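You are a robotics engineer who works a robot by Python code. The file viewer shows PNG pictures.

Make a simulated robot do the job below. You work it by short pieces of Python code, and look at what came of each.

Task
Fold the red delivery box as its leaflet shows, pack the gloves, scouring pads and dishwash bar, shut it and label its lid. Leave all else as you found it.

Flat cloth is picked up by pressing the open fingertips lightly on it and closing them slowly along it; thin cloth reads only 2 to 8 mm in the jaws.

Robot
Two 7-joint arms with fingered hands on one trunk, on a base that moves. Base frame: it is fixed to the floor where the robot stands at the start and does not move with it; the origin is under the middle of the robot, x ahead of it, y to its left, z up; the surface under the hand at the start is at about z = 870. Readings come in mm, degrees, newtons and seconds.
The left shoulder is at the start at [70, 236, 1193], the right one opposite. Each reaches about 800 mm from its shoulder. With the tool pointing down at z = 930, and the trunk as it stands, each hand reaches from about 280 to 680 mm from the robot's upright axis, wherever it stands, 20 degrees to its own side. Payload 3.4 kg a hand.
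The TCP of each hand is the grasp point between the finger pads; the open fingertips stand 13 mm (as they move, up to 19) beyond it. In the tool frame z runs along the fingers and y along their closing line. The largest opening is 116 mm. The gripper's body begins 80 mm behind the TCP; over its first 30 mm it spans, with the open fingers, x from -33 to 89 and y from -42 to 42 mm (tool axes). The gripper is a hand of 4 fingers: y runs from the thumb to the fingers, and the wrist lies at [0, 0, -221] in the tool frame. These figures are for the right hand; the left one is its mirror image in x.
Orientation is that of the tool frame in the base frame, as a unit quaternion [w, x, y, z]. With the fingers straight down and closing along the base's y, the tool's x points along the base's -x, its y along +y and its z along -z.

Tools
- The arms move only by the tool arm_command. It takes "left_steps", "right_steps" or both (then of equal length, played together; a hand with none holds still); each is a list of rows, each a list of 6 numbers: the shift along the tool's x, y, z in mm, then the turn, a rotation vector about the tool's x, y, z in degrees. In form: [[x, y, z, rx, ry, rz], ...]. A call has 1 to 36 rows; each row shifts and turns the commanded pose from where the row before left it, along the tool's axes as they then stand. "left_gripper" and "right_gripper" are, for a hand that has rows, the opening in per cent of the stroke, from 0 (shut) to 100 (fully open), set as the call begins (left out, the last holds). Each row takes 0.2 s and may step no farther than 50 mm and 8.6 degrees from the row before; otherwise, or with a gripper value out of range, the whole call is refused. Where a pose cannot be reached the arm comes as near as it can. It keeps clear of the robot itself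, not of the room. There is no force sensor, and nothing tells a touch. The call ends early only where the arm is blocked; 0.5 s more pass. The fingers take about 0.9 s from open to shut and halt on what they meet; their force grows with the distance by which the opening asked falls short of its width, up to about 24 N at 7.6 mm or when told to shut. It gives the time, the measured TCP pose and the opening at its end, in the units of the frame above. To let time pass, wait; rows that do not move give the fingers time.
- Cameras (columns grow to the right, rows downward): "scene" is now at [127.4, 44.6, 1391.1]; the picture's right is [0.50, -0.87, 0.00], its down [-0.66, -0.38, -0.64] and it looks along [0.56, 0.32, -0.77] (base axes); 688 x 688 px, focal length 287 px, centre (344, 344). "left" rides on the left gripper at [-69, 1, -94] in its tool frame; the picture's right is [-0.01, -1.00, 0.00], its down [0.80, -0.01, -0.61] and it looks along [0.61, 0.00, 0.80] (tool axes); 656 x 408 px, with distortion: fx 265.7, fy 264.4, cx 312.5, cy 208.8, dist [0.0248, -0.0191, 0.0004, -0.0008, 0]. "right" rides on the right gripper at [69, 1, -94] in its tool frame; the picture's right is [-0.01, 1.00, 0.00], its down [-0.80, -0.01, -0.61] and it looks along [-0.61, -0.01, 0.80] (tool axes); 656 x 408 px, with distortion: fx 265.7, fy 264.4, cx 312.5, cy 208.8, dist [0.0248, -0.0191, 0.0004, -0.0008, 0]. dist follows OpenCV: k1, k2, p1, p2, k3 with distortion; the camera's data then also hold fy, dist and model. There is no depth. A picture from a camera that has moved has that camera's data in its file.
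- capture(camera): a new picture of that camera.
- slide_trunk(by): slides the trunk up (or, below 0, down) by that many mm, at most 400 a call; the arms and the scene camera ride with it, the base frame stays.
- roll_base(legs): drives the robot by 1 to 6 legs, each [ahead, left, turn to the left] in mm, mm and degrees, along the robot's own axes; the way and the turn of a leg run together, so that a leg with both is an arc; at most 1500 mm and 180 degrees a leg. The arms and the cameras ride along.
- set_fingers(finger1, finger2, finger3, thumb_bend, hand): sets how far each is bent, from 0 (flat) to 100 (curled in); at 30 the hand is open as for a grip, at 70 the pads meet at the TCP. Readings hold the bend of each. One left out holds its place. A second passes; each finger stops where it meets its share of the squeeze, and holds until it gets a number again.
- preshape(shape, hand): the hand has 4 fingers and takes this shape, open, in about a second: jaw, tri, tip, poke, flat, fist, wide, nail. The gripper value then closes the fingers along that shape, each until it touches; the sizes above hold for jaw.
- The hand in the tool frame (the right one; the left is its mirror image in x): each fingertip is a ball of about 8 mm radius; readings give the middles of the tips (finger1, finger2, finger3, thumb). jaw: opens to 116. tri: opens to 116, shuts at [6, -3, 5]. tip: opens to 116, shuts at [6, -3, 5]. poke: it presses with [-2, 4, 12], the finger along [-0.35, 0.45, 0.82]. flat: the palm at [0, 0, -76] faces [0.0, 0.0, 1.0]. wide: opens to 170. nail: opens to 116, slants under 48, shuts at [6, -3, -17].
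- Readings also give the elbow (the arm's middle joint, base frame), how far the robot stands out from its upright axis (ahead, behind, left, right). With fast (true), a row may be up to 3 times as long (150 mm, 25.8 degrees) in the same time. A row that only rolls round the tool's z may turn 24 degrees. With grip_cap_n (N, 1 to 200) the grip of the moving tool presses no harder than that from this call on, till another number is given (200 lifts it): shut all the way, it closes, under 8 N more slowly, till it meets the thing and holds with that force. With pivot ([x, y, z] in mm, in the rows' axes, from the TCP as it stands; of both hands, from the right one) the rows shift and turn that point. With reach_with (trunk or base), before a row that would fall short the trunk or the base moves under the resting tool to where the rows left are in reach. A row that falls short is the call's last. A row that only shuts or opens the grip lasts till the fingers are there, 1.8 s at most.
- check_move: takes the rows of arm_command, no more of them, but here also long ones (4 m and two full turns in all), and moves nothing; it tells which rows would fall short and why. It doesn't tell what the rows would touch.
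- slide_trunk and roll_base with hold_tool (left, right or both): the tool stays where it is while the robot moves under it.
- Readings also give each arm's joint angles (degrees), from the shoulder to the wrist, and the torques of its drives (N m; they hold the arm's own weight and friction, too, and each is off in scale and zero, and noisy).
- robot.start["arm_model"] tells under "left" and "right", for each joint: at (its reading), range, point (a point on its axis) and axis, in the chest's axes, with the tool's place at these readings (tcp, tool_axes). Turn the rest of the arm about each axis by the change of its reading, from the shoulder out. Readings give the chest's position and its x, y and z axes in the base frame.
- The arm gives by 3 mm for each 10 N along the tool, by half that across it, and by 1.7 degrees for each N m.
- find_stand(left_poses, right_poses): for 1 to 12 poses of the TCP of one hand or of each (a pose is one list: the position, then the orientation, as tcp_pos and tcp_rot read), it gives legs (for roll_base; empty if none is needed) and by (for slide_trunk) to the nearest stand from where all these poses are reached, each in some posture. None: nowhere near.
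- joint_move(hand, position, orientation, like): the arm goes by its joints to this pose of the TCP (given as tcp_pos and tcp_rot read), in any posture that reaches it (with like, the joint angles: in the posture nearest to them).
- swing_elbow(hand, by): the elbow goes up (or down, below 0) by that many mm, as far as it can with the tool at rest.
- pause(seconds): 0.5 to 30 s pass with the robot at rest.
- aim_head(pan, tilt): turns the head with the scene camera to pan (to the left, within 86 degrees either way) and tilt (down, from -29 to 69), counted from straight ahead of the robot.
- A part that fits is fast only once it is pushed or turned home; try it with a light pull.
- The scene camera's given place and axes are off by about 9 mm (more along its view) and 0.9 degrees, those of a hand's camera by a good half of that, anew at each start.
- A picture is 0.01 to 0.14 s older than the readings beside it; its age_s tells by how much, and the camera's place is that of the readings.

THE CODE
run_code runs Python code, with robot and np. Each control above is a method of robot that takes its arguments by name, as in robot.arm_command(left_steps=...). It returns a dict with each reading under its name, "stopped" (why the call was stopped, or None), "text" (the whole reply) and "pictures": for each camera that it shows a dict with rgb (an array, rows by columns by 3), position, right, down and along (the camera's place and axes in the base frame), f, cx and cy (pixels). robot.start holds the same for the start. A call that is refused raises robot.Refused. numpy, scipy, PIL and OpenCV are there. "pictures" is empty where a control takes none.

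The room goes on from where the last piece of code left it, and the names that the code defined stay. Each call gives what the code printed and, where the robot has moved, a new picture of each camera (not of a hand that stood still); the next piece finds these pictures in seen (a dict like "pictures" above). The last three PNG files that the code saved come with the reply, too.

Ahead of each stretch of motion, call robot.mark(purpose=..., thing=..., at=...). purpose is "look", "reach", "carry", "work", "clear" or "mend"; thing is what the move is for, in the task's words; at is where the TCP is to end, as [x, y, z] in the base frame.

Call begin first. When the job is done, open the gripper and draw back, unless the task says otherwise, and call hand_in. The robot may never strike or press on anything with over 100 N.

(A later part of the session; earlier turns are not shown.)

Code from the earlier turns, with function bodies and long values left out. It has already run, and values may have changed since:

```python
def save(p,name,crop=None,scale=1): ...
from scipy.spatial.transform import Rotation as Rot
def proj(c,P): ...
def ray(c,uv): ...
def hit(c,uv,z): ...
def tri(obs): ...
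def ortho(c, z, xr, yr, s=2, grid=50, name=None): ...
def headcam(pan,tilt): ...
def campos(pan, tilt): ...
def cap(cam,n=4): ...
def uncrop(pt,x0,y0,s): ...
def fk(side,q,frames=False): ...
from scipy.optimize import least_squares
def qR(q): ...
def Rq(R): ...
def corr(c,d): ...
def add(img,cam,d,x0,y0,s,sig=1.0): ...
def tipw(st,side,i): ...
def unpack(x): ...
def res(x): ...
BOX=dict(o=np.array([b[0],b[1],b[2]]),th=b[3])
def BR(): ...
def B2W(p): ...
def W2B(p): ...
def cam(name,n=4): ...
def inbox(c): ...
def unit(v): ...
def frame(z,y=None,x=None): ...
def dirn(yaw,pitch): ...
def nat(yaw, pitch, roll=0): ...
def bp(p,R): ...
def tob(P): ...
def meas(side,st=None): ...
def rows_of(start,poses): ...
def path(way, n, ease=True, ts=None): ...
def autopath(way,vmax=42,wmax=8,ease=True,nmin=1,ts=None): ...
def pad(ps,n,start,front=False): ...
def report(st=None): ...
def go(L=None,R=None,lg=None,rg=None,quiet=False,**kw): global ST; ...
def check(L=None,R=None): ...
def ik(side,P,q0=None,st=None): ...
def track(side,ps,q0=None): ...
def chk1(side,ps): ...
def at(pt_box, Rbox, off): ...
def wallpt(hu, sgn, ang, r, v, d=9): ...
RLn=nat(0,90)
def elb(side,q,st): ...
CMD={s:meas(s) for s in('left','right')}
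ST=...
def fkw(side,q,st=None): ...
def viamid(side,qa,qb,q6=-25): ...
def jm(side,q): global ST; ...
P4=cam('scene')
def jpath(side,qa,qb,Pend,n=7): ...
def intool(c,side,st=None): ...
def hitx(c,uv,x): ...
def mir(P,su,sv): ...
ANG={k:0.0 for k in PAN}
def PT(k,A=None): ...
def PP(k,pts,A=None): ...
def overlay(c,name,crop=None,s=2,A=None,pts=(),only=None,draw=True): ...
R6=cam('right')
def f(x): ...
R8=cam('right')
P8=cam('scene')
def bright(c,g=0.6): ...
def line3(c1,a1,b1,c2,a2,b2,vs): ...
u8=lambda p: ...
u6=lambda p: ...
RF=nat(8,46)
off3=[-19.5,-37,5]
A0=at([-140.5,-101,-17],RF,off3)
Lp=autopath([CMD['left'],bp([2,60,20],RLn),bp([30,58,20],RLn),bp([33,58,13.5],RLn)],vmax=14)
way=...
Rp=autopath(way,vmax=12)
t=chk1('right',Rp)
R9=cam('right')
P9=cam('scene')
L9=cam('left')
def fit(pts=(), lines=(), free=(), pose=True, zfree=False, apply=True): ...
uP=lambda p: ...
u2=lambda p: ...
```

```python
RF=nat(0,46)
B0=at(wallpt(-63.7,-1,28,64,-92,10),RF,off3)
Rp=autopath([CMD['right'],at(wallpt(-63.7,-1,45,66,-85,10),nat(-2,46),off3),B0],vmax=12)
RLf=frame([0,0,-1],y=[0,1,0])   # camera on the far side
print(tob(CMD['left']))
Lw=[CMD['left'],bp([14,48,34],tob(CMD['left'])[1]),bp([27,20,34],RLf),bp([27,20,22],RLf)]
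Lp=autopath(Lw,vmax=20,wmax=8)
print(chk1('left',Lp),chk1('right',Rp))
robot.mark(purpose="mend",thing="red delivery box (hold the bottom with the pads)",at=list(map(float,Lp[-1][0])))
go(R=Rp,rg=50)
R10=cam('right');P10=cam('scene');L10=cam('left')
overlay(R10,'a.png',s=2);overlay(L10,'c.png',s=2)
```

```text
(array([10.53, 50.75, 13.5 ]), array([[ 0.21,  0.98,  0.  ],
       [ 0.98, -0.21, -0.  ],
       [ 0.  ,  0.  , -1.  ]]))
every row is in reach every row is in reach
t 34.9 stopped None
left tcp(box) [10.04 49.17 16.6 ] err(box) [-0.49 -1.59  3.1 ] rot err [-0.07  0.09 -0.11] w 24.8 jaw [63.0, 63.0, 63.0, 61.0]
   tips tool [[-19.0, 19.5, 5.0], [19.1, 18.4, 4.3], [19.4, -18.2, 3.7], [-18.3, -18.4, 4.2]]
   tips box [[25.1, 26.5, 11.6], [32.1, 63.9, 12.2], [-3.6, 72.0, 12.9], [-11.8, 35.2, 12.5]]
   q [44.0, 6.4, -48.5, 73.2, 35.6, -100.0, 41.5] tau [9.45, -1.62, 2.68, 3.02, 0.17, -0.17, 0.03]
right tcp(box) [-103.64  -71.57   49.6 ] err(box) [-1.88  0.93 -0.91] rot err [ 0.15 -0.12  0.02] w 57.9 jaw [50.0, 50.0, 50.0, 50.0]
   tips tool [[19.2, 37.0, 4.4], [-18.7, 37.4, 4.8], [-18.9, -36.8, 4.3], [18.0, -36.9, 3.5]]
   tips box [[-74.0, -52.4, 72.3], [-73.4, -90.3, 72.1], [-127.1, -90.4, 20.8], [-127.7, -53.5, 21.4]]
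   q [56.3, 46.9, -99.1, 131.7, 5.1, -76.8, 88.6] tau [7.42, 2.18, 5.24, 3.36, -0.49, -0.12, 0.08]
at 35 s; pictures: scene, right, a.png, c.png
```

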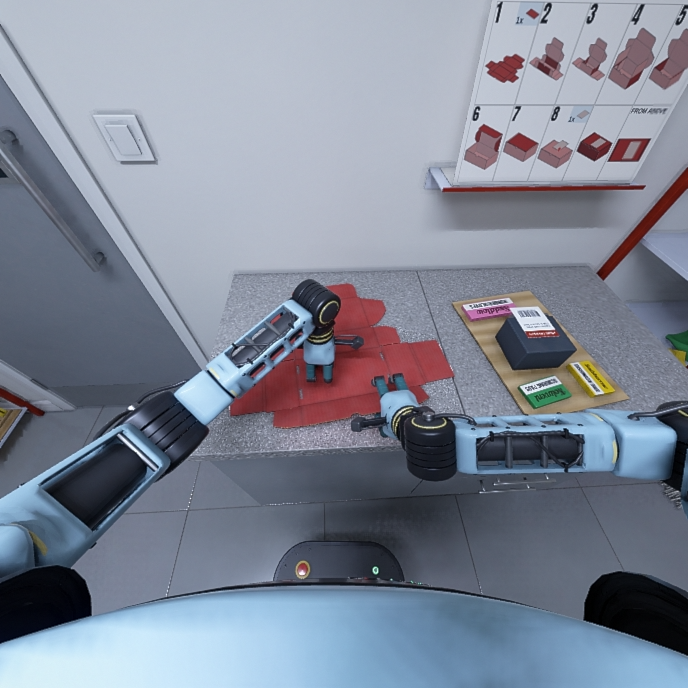

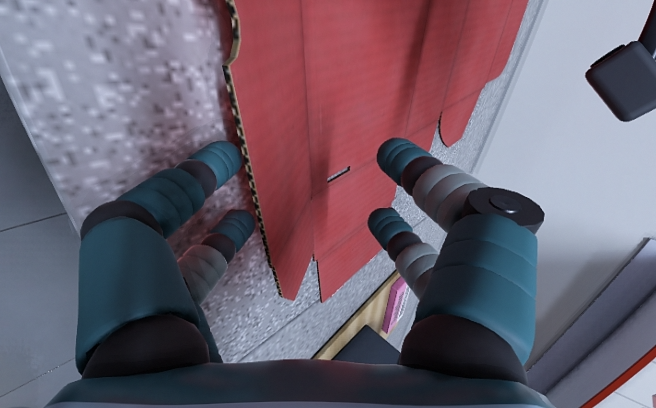

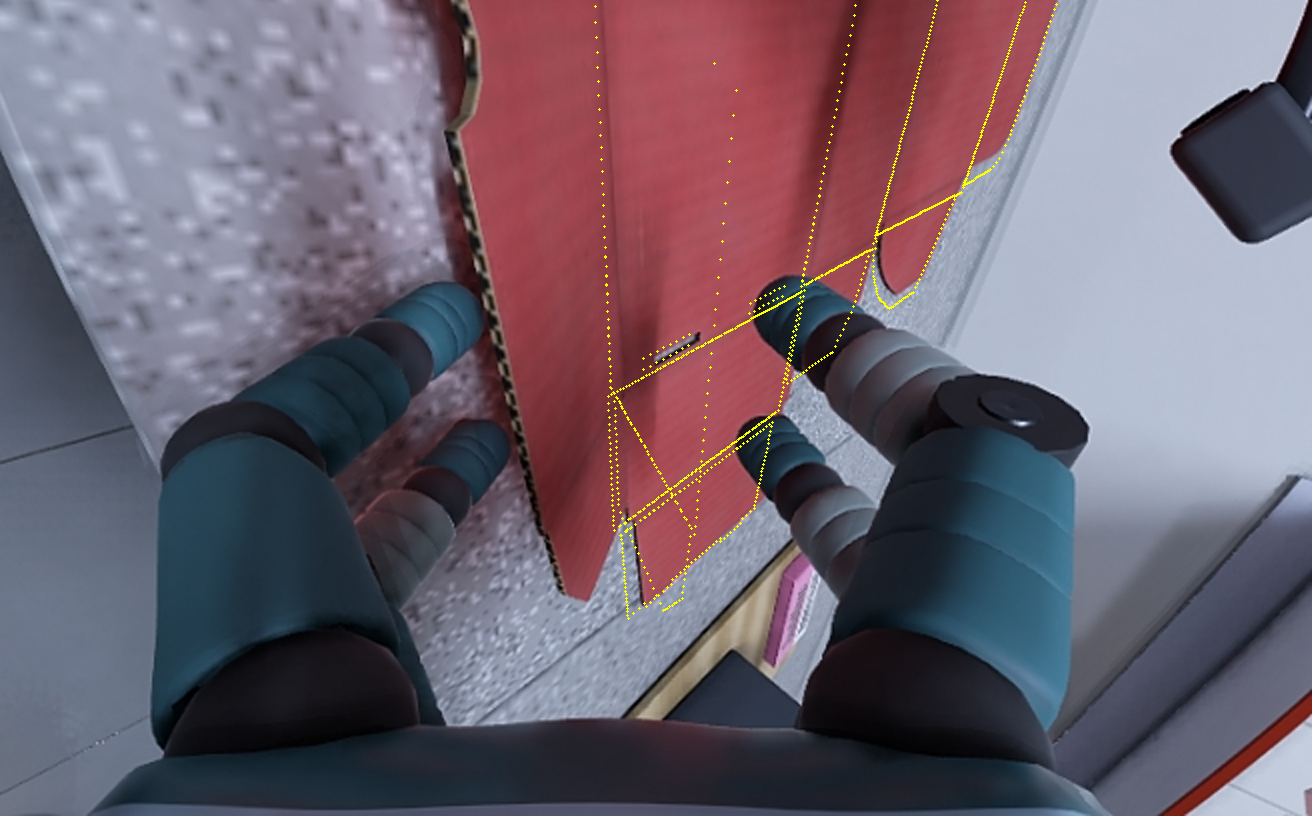

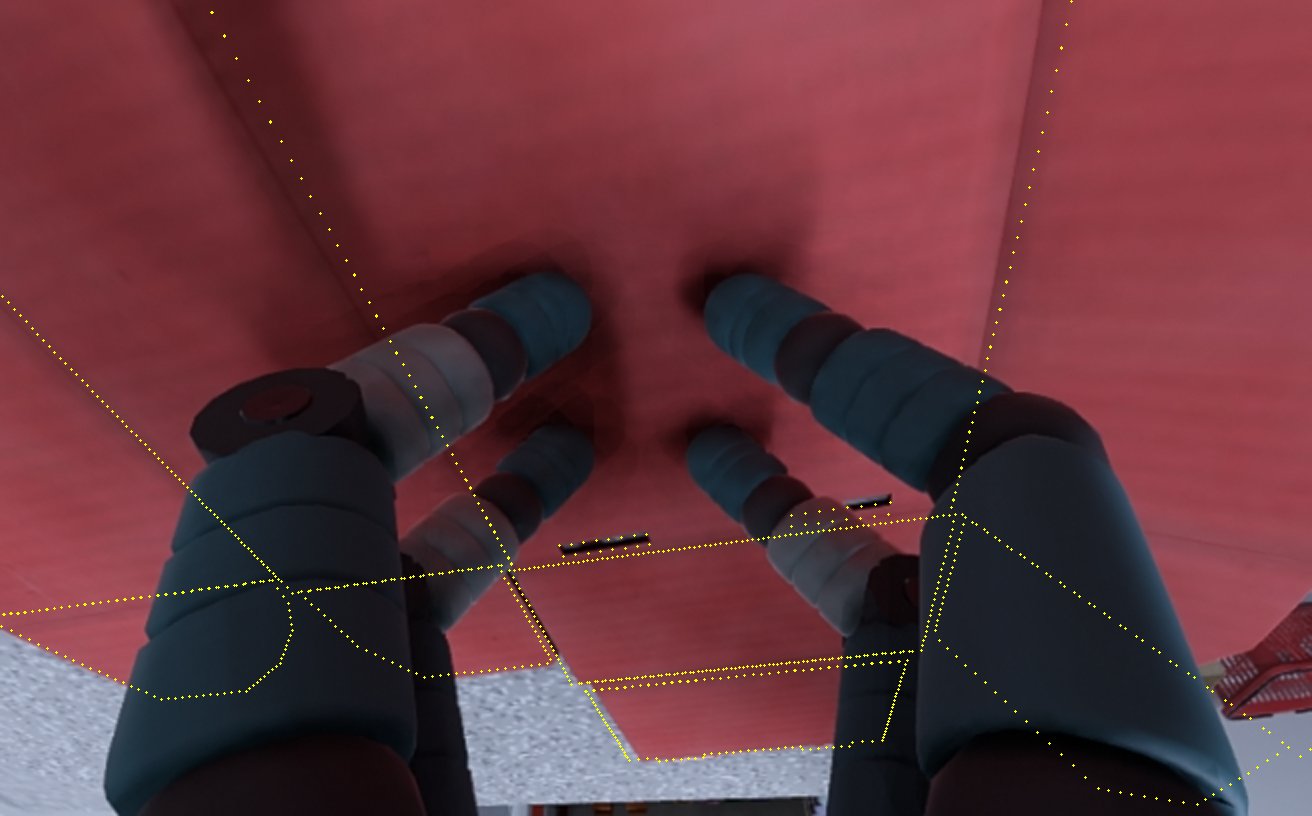

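```python
ANG['front']=28
fit([(R10,'bottom',(-47,-107),u2((652,362))),(R10,'bottom',(-20.6,-107),u2((698,337))),(R10,'inR',(-58,-264.4),u2((646,604))),(R10,'wingR',(193,-166),u2((898,293))),(R10,'lid',(139,-103),u2((880,226))),
 (L10,'bottom',(47,107),u2((562,548))),(L10,'bottom',(20.6,107),u2((648,537))),(L10,'bottom',(-47,107),u2((890,497))),(L10,'inL',(58,264.4),u2((640,762))),
 (R10,'front',(-137.2,-10),u2((457,133))),(R10,'earFR',(-119.5,-170),u2((586,601))),(R10,'earFR',(-133,-144),u2((566,594)))],free=['front'])
overlay(R10,'a.png',s=2);overlay(P10,'b.png',(200,270,490,470),5);report()
a=np.radians(ANG['front'])
for i in(2,3):
    t=W2B(tipw(ST,'right',i));d=t-[-63.7,0,0];print('r',-d[0]*np.cos(a)+d[2]*np.sin(a),'gap',-d[0]*np.sin(a)-d[2]*np.cos(a))
```

```text
shift(box) [ 3.9  -1.55 -0.  ] turn 2.16 {'front': np.float64(28.3)}
 res [ 2.6  0.5  1.5  0.4 -0.2  1.  -0.2  1.6  2.3 -0.2 -0.1  1.3 -0.  -0.   0.2  1.1  0.7 -1.4  0.  -0.1  0.6  1.1 -0.6 -0.2]
{'o': array([595.76, 325.97, 869.8 ]), 'th': np.float64(-1.4645322657288595)}
t 34.9 stopped None
left tcp(box) [ 8.06 50.45 16.6 ] err(box) [-0.54 -1.57  3.1 ] rot err [-0.07  0.09 -0.11] w 24.8 jaw [63.0, 63.0, 63.0, 61.0]
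   tips tool [[-19.0, 19.5, 5.0], [19.1, 18.4, 4.3], [19.4, -18.2, 3.7], [-18.3, -18.4, 4.2]]
   tips box [[22.2, 27.2, 11.6], [30.6, 64.4, 12.2], [-4.8, 73.8, 12.9], [-14.3, 37.3, 12.5]]
   q [44.0, 6.4, -48.5, 73.2, 35.6, -100.0, 41.5] tau [9.45, -1.62, 2.68, 3.02, 0.17, -0.17, 0.03]
right tcp(box) [-110.11  -65.91   49.6 ] err(box) [-1.84  1.   -0.91] rot err [ 0.15 -0.13  0.02] w 57.9 jaw [50.0, 50.0, 50.0, 50.0]
   tips tool [[19.2, 37.0, 4.4], [-18.7, 37.4, 4.8], [-18.9, -36.8, 4.3], [18.0, -36.9, 3.5]]
   tips box [[-79.8, -47.9, 72.3], [-80.6, -85.8, 72.1], [-134.2, -83.8, 20.8], [-133.5, -46.9, 21.4]]
   q [56.3, 46.9, -99.1, 131.7, 5.1, -76.8, 88.6] tau [7.42, 2.18, 5.24, 3.36, -0.49, -0.12, 0.08]
r 71.96781964097714 gap 15.093602276374746
r 71.58999296171329 gap 14.205703354905108
at 35 s; pictures: a.png, b.png
```

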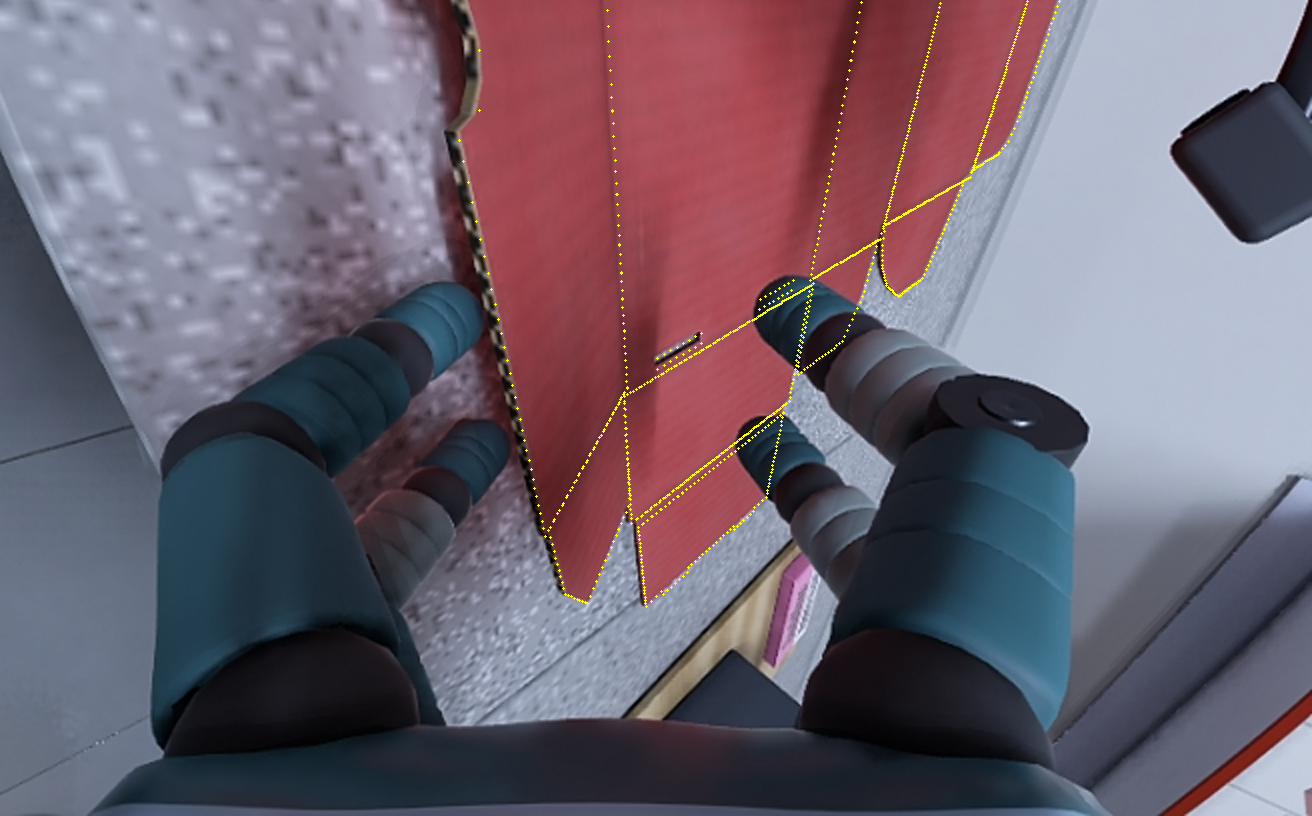

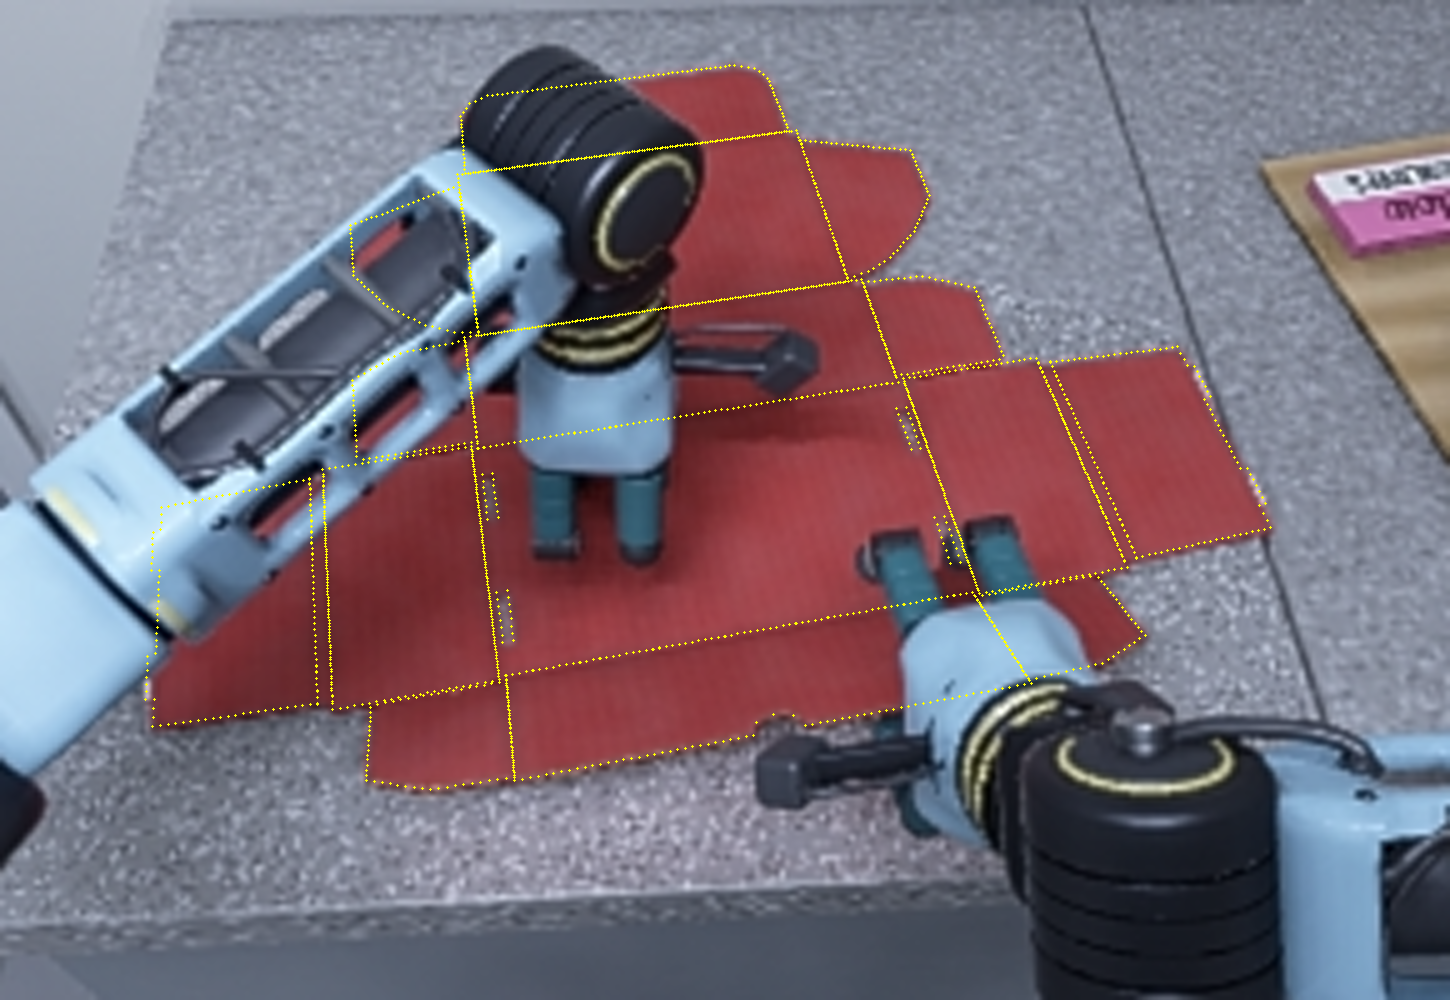

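```python
Lw=[CMD['left'],bp([10,47,32],tob(CMD['left'])[1]),bp([28,18,30],RLf),bp([28,18,16],RLf)]
Lp=autopath(Lw,vmax=20,wmax=8.3)
Lp=Lp[:-1]+autopath([Lp[-2],bp([28,18,6.5],RLf)],vmax=6,ease=False)
print(len(Lp),chk1('left',Lp))
go(L=Lp[:2],quiet=True)
go(L=Lp[2:],lg=100)
way=[CMD['right']]+[at(wallpt(-63.7,-1,a,r_,-92,10),RF,off3) for a,r_ in((30,63),(45,61),(60,60),(75,60),(90,60))]
Rp=autopath(way,vmax=12);t=chk1('right',Rp);print(len(Rp),t)
robot.mark(purpose="work",thing="red delivery box (fold the front wall up)",at=list(map(float,Rp[-1][0])))
go(R=Rp)
ANG['front']=90
R11=cam('right');P11=cam('scene');L11=cam('left')
overlay(R11,'a.png',s=2);overlay(P11,'b.png',(200,270,490,470),5);overlay(L11,'c.png',s=2)
```

```text
18 every row is in reach
t 39.5 stopped None
left tcp(box) [27.93 16.75 13.6 ] err(box) [-0.07 -1.25  7.1 ] rot err [-0.23 -0.   -0.14] w 115.9 jaw [30.0, 30.0, 30.0, 30.0]
   tips tool [[-18.0, 66.2, 4.3], [19.2, 67.5, 3.9], [18.9, -66.1, 5.2], [-18.0, -65.7, 5.4]]
   tips box [[46.1, 82.9, 9.0], [8.9, 84.3, 9.4], [8.9, -49.3, 8.7], [45.8, -49.0, 8.5]]
   q [42.7, -10.9, -29.6, 57.0, 12.7, -98.9, 133.1] tau [4.76, -2.09, 0.68, 0.14, 0.19, 0.17, 0.01]
right tcp(box) [-109.87  -67.2    50.9 ] err(box) [-1.61 -0.3   0.39] rot err [ 0.15 -0.13  0.02] w 57.9 jaw [50.0, 50.0, 50.0, 50.0]
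   tips tool [[19.2, 37.0, 4.4], [-18.7, 37.4, 4.8], [-18.9, -36.8, 4.3], [18.0, -36.9, 3.5]]
   tips box [[-79.6, -49.2, 73.6], [-80.4, -87.1, 73.4], [-134.0, -85.1, 22.1], [-133.2, -48.2, 22.7]]
   q [56.1, 46.8, -99.2, 131.4, 5.0, -76.6, 88.6] tau [8.09, 1.25, 5.47, 3.1, -0.45, -0.08, 0.05]
9 every row is in reach
t 41.9 stopped None
left tcp(box) [27.42 17.03 12.8 ] err(box) [-0.58 -0.97  6.3 ] rot err [-0.12  0.11  0.09] w 115.5 jaw [30.0, 30.0, 29.0, 26.0]
   tips tool [[-18.0, 66.2, 4.3], [19.5, 66.3, 3.6], [19.3, -66.7, 4.4], [-18.6, -67.5, 4.1]]
   tips box [[45.3, 83.3, 8.3], [7.8, 83.3, 9.1], [8.2, -49.7, 8.6], [46.1, -50.4, 8.8]]
   q [42.8, -10.9, -29.5, 56.9, 12.7, -98.8, 133.2] tau [4.23, -1.78, 0.21, -0.24, 0.39, 0.05, -0.11]
right tcp(box) [-51.74 -71.72  90.5 ] err(box) [-1.18  0.78  1.2 ] rot err [0.14 0.05 0.04] w 57.8 jaw [50.0, 50.0, 50.0, 50.0]
   tips tool [[19.2, 37.0, 4.4], [-18.7, 37.4, 4.8], [-18.7, -37.5, 4.4], [19.0, -36.8, 4.4]]
   tips box [[-22.1, -52.6, 113.1], [-21.5, -90.5, 113.0], [-75.7, -90.4, 61.3], [-75.2, -52.7, 61.8]]
   q [62.8, 45.8, -92.5, 126.0, 18.2, -71.7, 79.8] tau [11.39, 0.57, 8.06, 2.12, -1.45, 0.34, 0.09]
at 42 s; pictures: scene, right, left, a.png, b.png, c.png
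```

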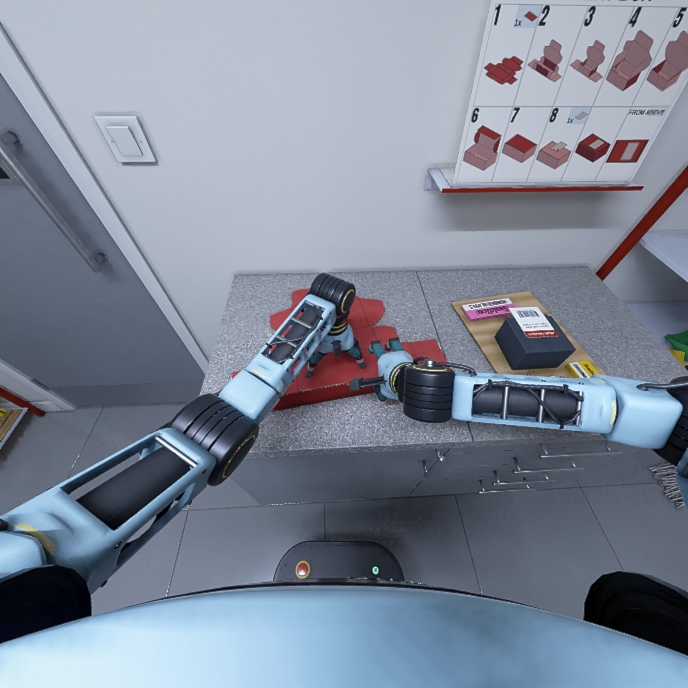

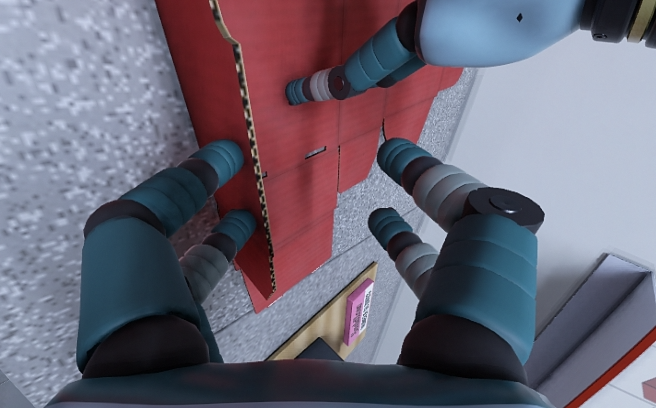

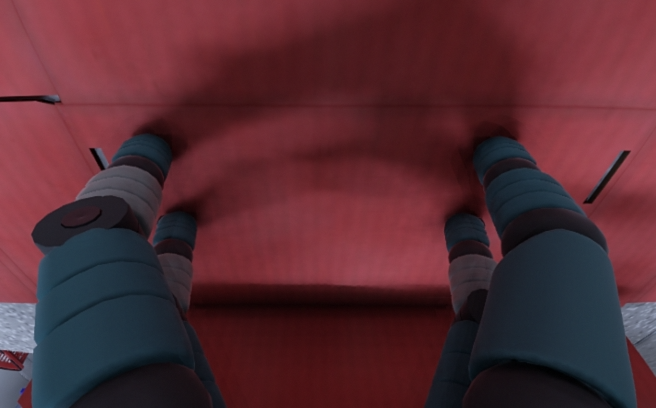

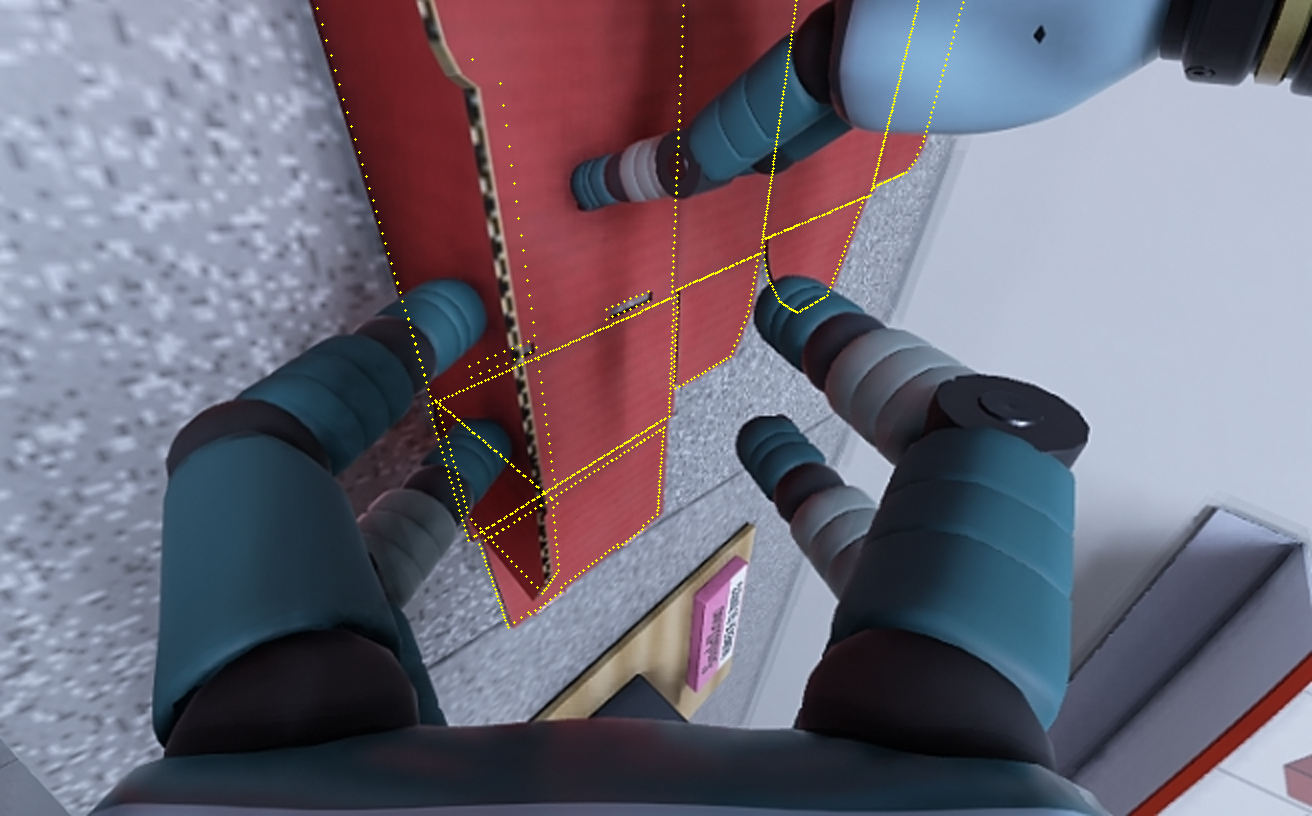

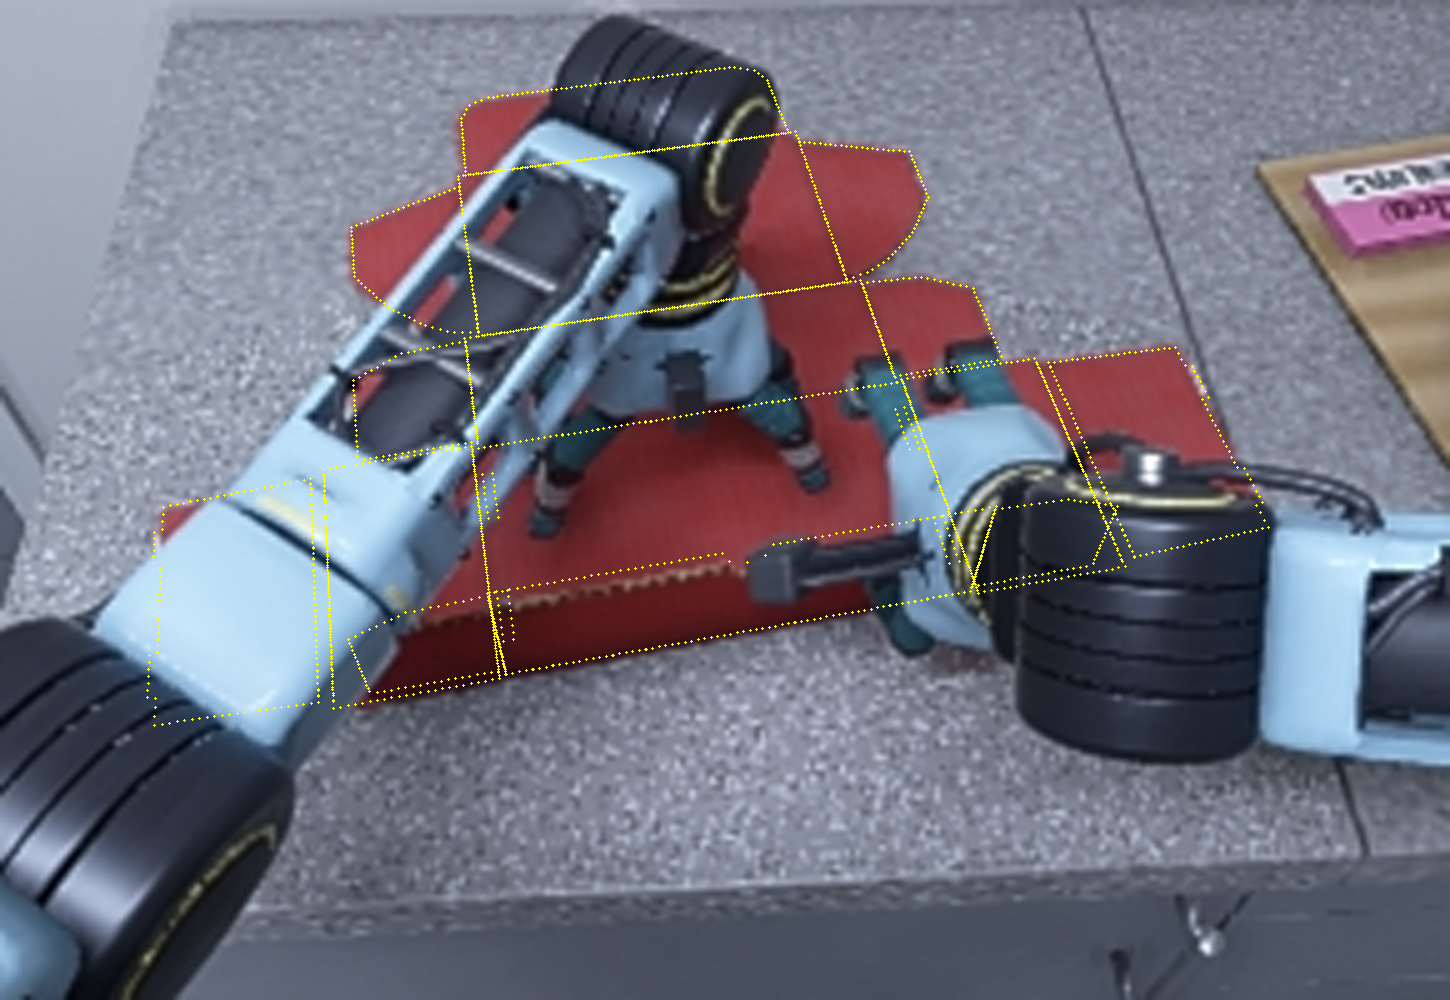

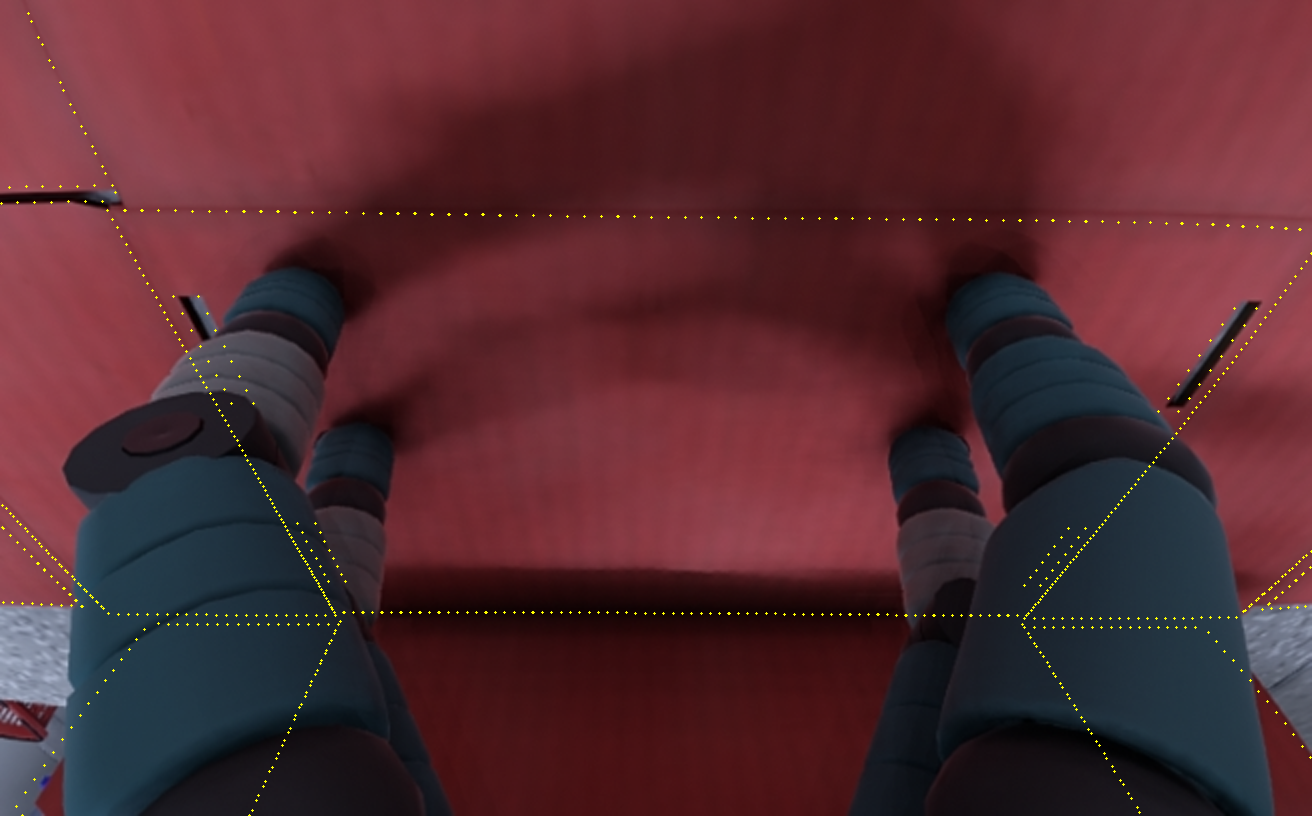

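```python
way=[CMD['right']]+[at(wallpt(-63.7,-1,a,r_,-92,9),RF,off3) for a,r_ in((105,60),(120,60),(134,60))]
Rp=autopath(way,vmax=12);robot.mark(purpose="work",thing="red delivery box (fold the front wall past upright)",at=list(map(float,Rp[-1][0])))
go(R=Rp)
R12=cam('right');ST12=ST
ANG['front']=132;overlay(R12,'a.png',s=2)
way=[CMD['right']]+[at(wallpt(-63.7,-1,a,r_,-92,9),RF,off3) for a,r_ in((115,60),(95,60),(76,60))]
go(R=autopath(way,vmax=18))
R13=cam('right');P13=cam('scene');ANG['front']=90
overlay(R13,'b.png',s=2)
```

```text
t 43.9 stopped None
left tcp(box) [27.33 16.73 12.8 ] err(box) [-0.67 -1.27  6.3 ] rot err [ 0.11  0.12 -0.03] w 114.8 jaw [30.0, 30.0, 29.0, 31.0]
   tips tool [[-18.0, 66.2, 4.3], [19.3, 66.5, 4.8], [19.3, -66.7, 4.4], [-18.7, -66.0, 4.8]]
   tips box [[45.3, 82.9, 8.6], [8.0, 83.2, 8.2], [8.0, -50.0, 8.3], [46.0, -49.3, 7.8]]
   q [42.9, -11.0, -29.5, 56.7, 12.6, -99.1, 133.3] tau [3.98, -1.73, 0.31, -0.23, 0.32, -0.12, -0.1]
right tcp(box) [ -8.12 -71.9   80.5 ] err(box) [-2.77  0.6   1.79] rot err [0.14 0.05 0.04] w 56.0 jaw [50.0, 50.0, 51.0, 50.0]
   tips tool [[19.2, 37.0, 4.4], [-18.7, 37.4, 4.8], [-19.0, -35.3, 3.6], [18.6, -35.5, 4.3]]
   tips box [[21.6, -52.7, 103.1], [22.1, -90.6, 103.0], [-31.0, -90.9, 53.4], [-30.7, -53.2, 52.8]]
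   q [65.0, 40.9, -92.1, 115.5, 21.7, -66.5, 77.0] tau [9.68, 0.64, 5.92, 1.44, -0.59, 0.02, 0.15]
t 45.8 stopped None
left tcp(box) [27.42 16.83 12.9 ] err(box) [-0.58 -1.17  6.4 ] rot err [-0.11 -0.23  0.2 ] w 115.7 jaw [30.0, 30.0, 30.0, 25.0]
   tips tool [[-18.7, 66.3, 5.5], [19.3, 66.5, 4.8], [18.8, -65.7, 4.7], [-18.0, -66.2, 4.5]]
   tips box [[45.9, 83.2, 7.3], [7.9, 83.3, 7.9], [8.9, -48.9, 8.3], [45.7, -49.3, 8.6]]
   q [42.6, -10.9, -29.7, 57.0, 12.4, -98.8, 133.5] tau [3.01, -1.02, 0.14, -0.05, 0.29, -0.16, -0.03]
right tcp(box) [-64.36 -71.14  86.2 ] err(box) [-0.55  1.36  0.86] rot err [ 0.14 -0.1   0.04] w 58.3 jaw [50.0, 50.0, 50.0, 50.0]
   tips tool [[19.2, 37.0, 4.4], [-18.7, 37.4, 4.8], [-18.7, -36.7, 3.8], [18.0, -37.0, 5.3]]
   tips box [[-34.7, -52.0, 108.8], [-34.1, -89.9, 108.7], [-88.1, -89.8, 57.9], [-87.3, -53.1, 56.7]]
   q [62.4, 46.8, -94.1, 128.2, 16.1, -72.4, 81.6] tau [8.62, 1.91, 5.94, 2.8, -0.63, 0.07, 0.09]
at 46 s; pictures: scene, right, a.png, b.png
```

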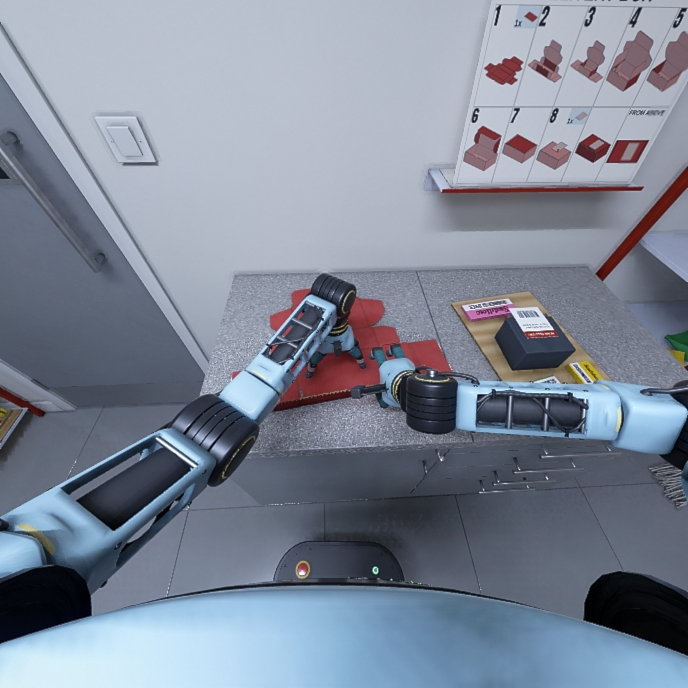

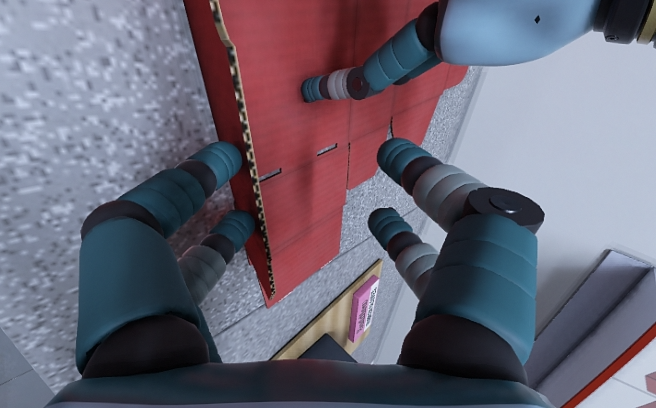

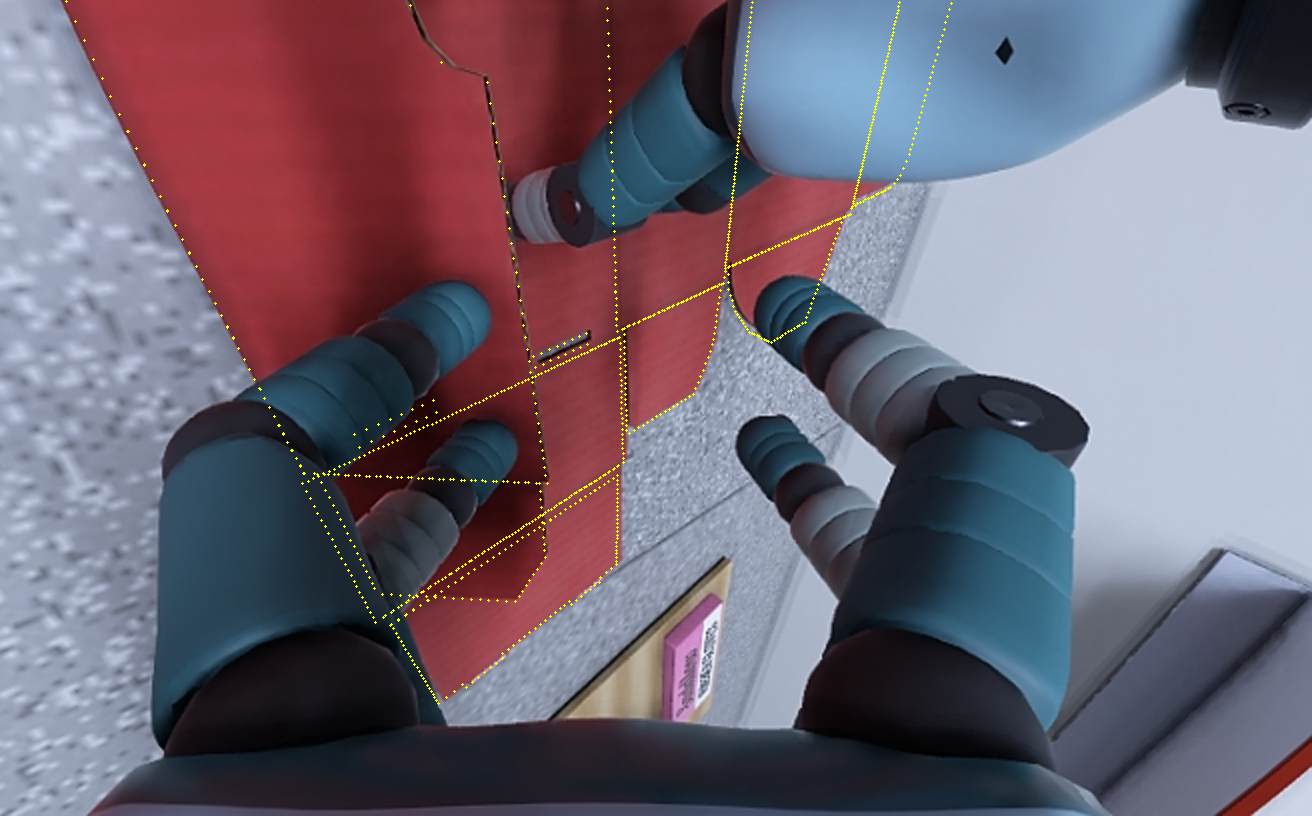

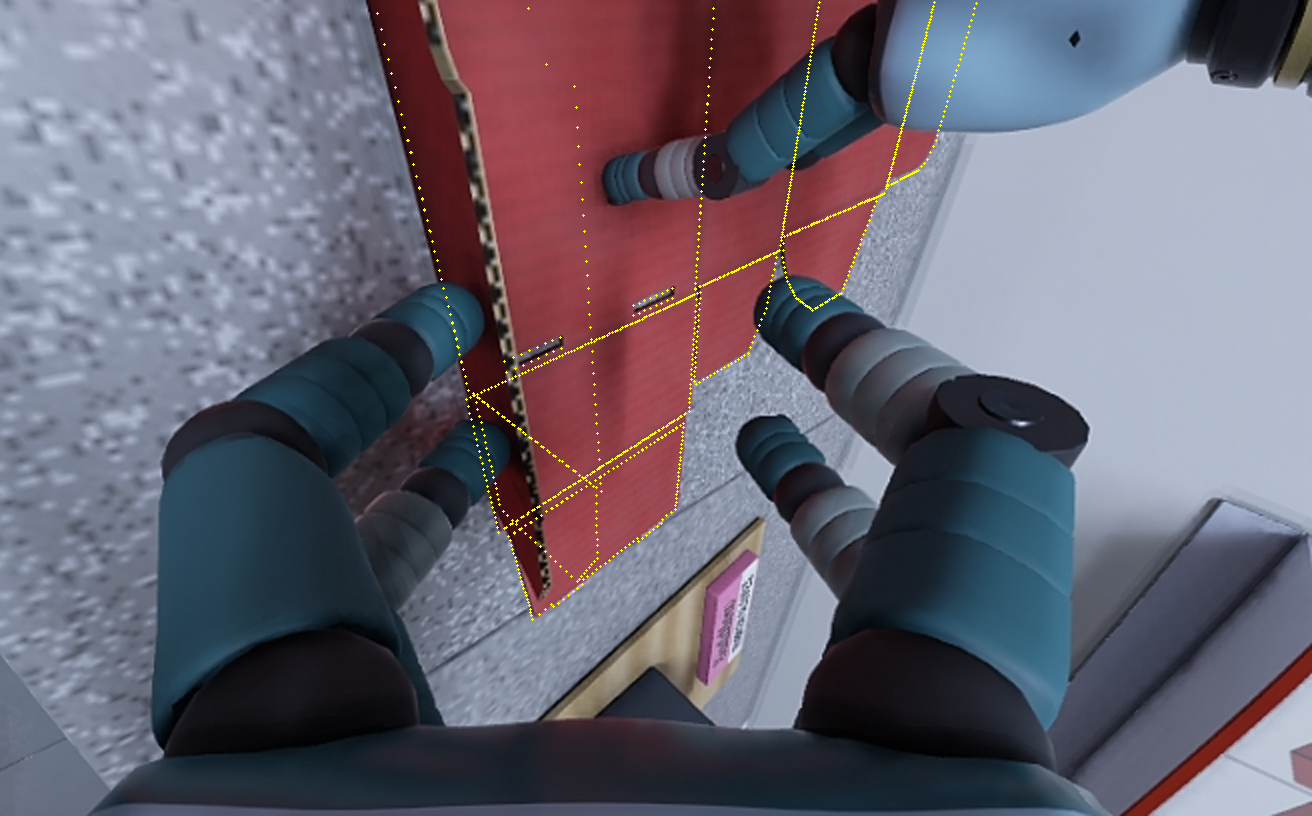

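```python
ANG['front']=74
fit([(R13,'bottom',(-20.6,-107),u2((562,342))),(R13,'bottom',(20.6,-107),u2((634,308))),(R13,'bottom',(47,-107),u2((673,292))),(R13,'inR',(-58,-264.4),u2((535,617))),(R13,'inR',(58,-264.4),u2((677,510))),(R13,'lid',(139,-103),u2((783,237))),
 (R13,'front',(-137.2,-10),u2((470,93)))],[(R13,'front',(-137.2,0),(-137.2,-110),u2((507,290))),(R13,'front',(-137.2,0),(-137.2,-110),u2((528,420)))],free=['front'],pose=False)
a=np.radians(ANG['front'])
for i in(2,3):
    t=W2B(tipw(ST,'right',i));d=t-[-63.7,0,0];print('r',-d[0]*np.cos(a)+d[2]*np.sin(a),'gap',-d[0]*np.sin(a)-d[2]*np.cos(a))
a=np.radians(132)
for i in(2,3):
    t=W2B(tipw(ST12,'right',i));d=t-[-63.7,0,0];print('r',-d[0]*np.cos(a)+d[2]*np.sin(a),'gap',-d[0]*np.sin(a)-d[2]*np.cos(a))
save(bright(R13),'a.png',(180,100,320,280),7)
save(bright(cam('left')),'b.png',None,2)
```

```text
shift(box) [ 0. -0.  0.] turn 0.0 {'front': np.float64(75.4)}
 res [-0.9  0.  -0.7  1.1 -0.3  0.4 -1.3  0.8 -1.  -0.7 -0.1  0.2  0.9 -2.3 -0.7 -0.5]
{'o': array([595.76, 325.97, 869.8 ]), 'th': np.float64(-1.4630460919394055)}
r 62.1605862197035 gap 8.974750952617137
r 60.800576191780266 gap 8.495999909953392
r 61.52048713880051 gap 11.428624921435404
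r 61.32492679572955 gap 10.822267304520313
at 46 s; pictures: a.png, b.png
```

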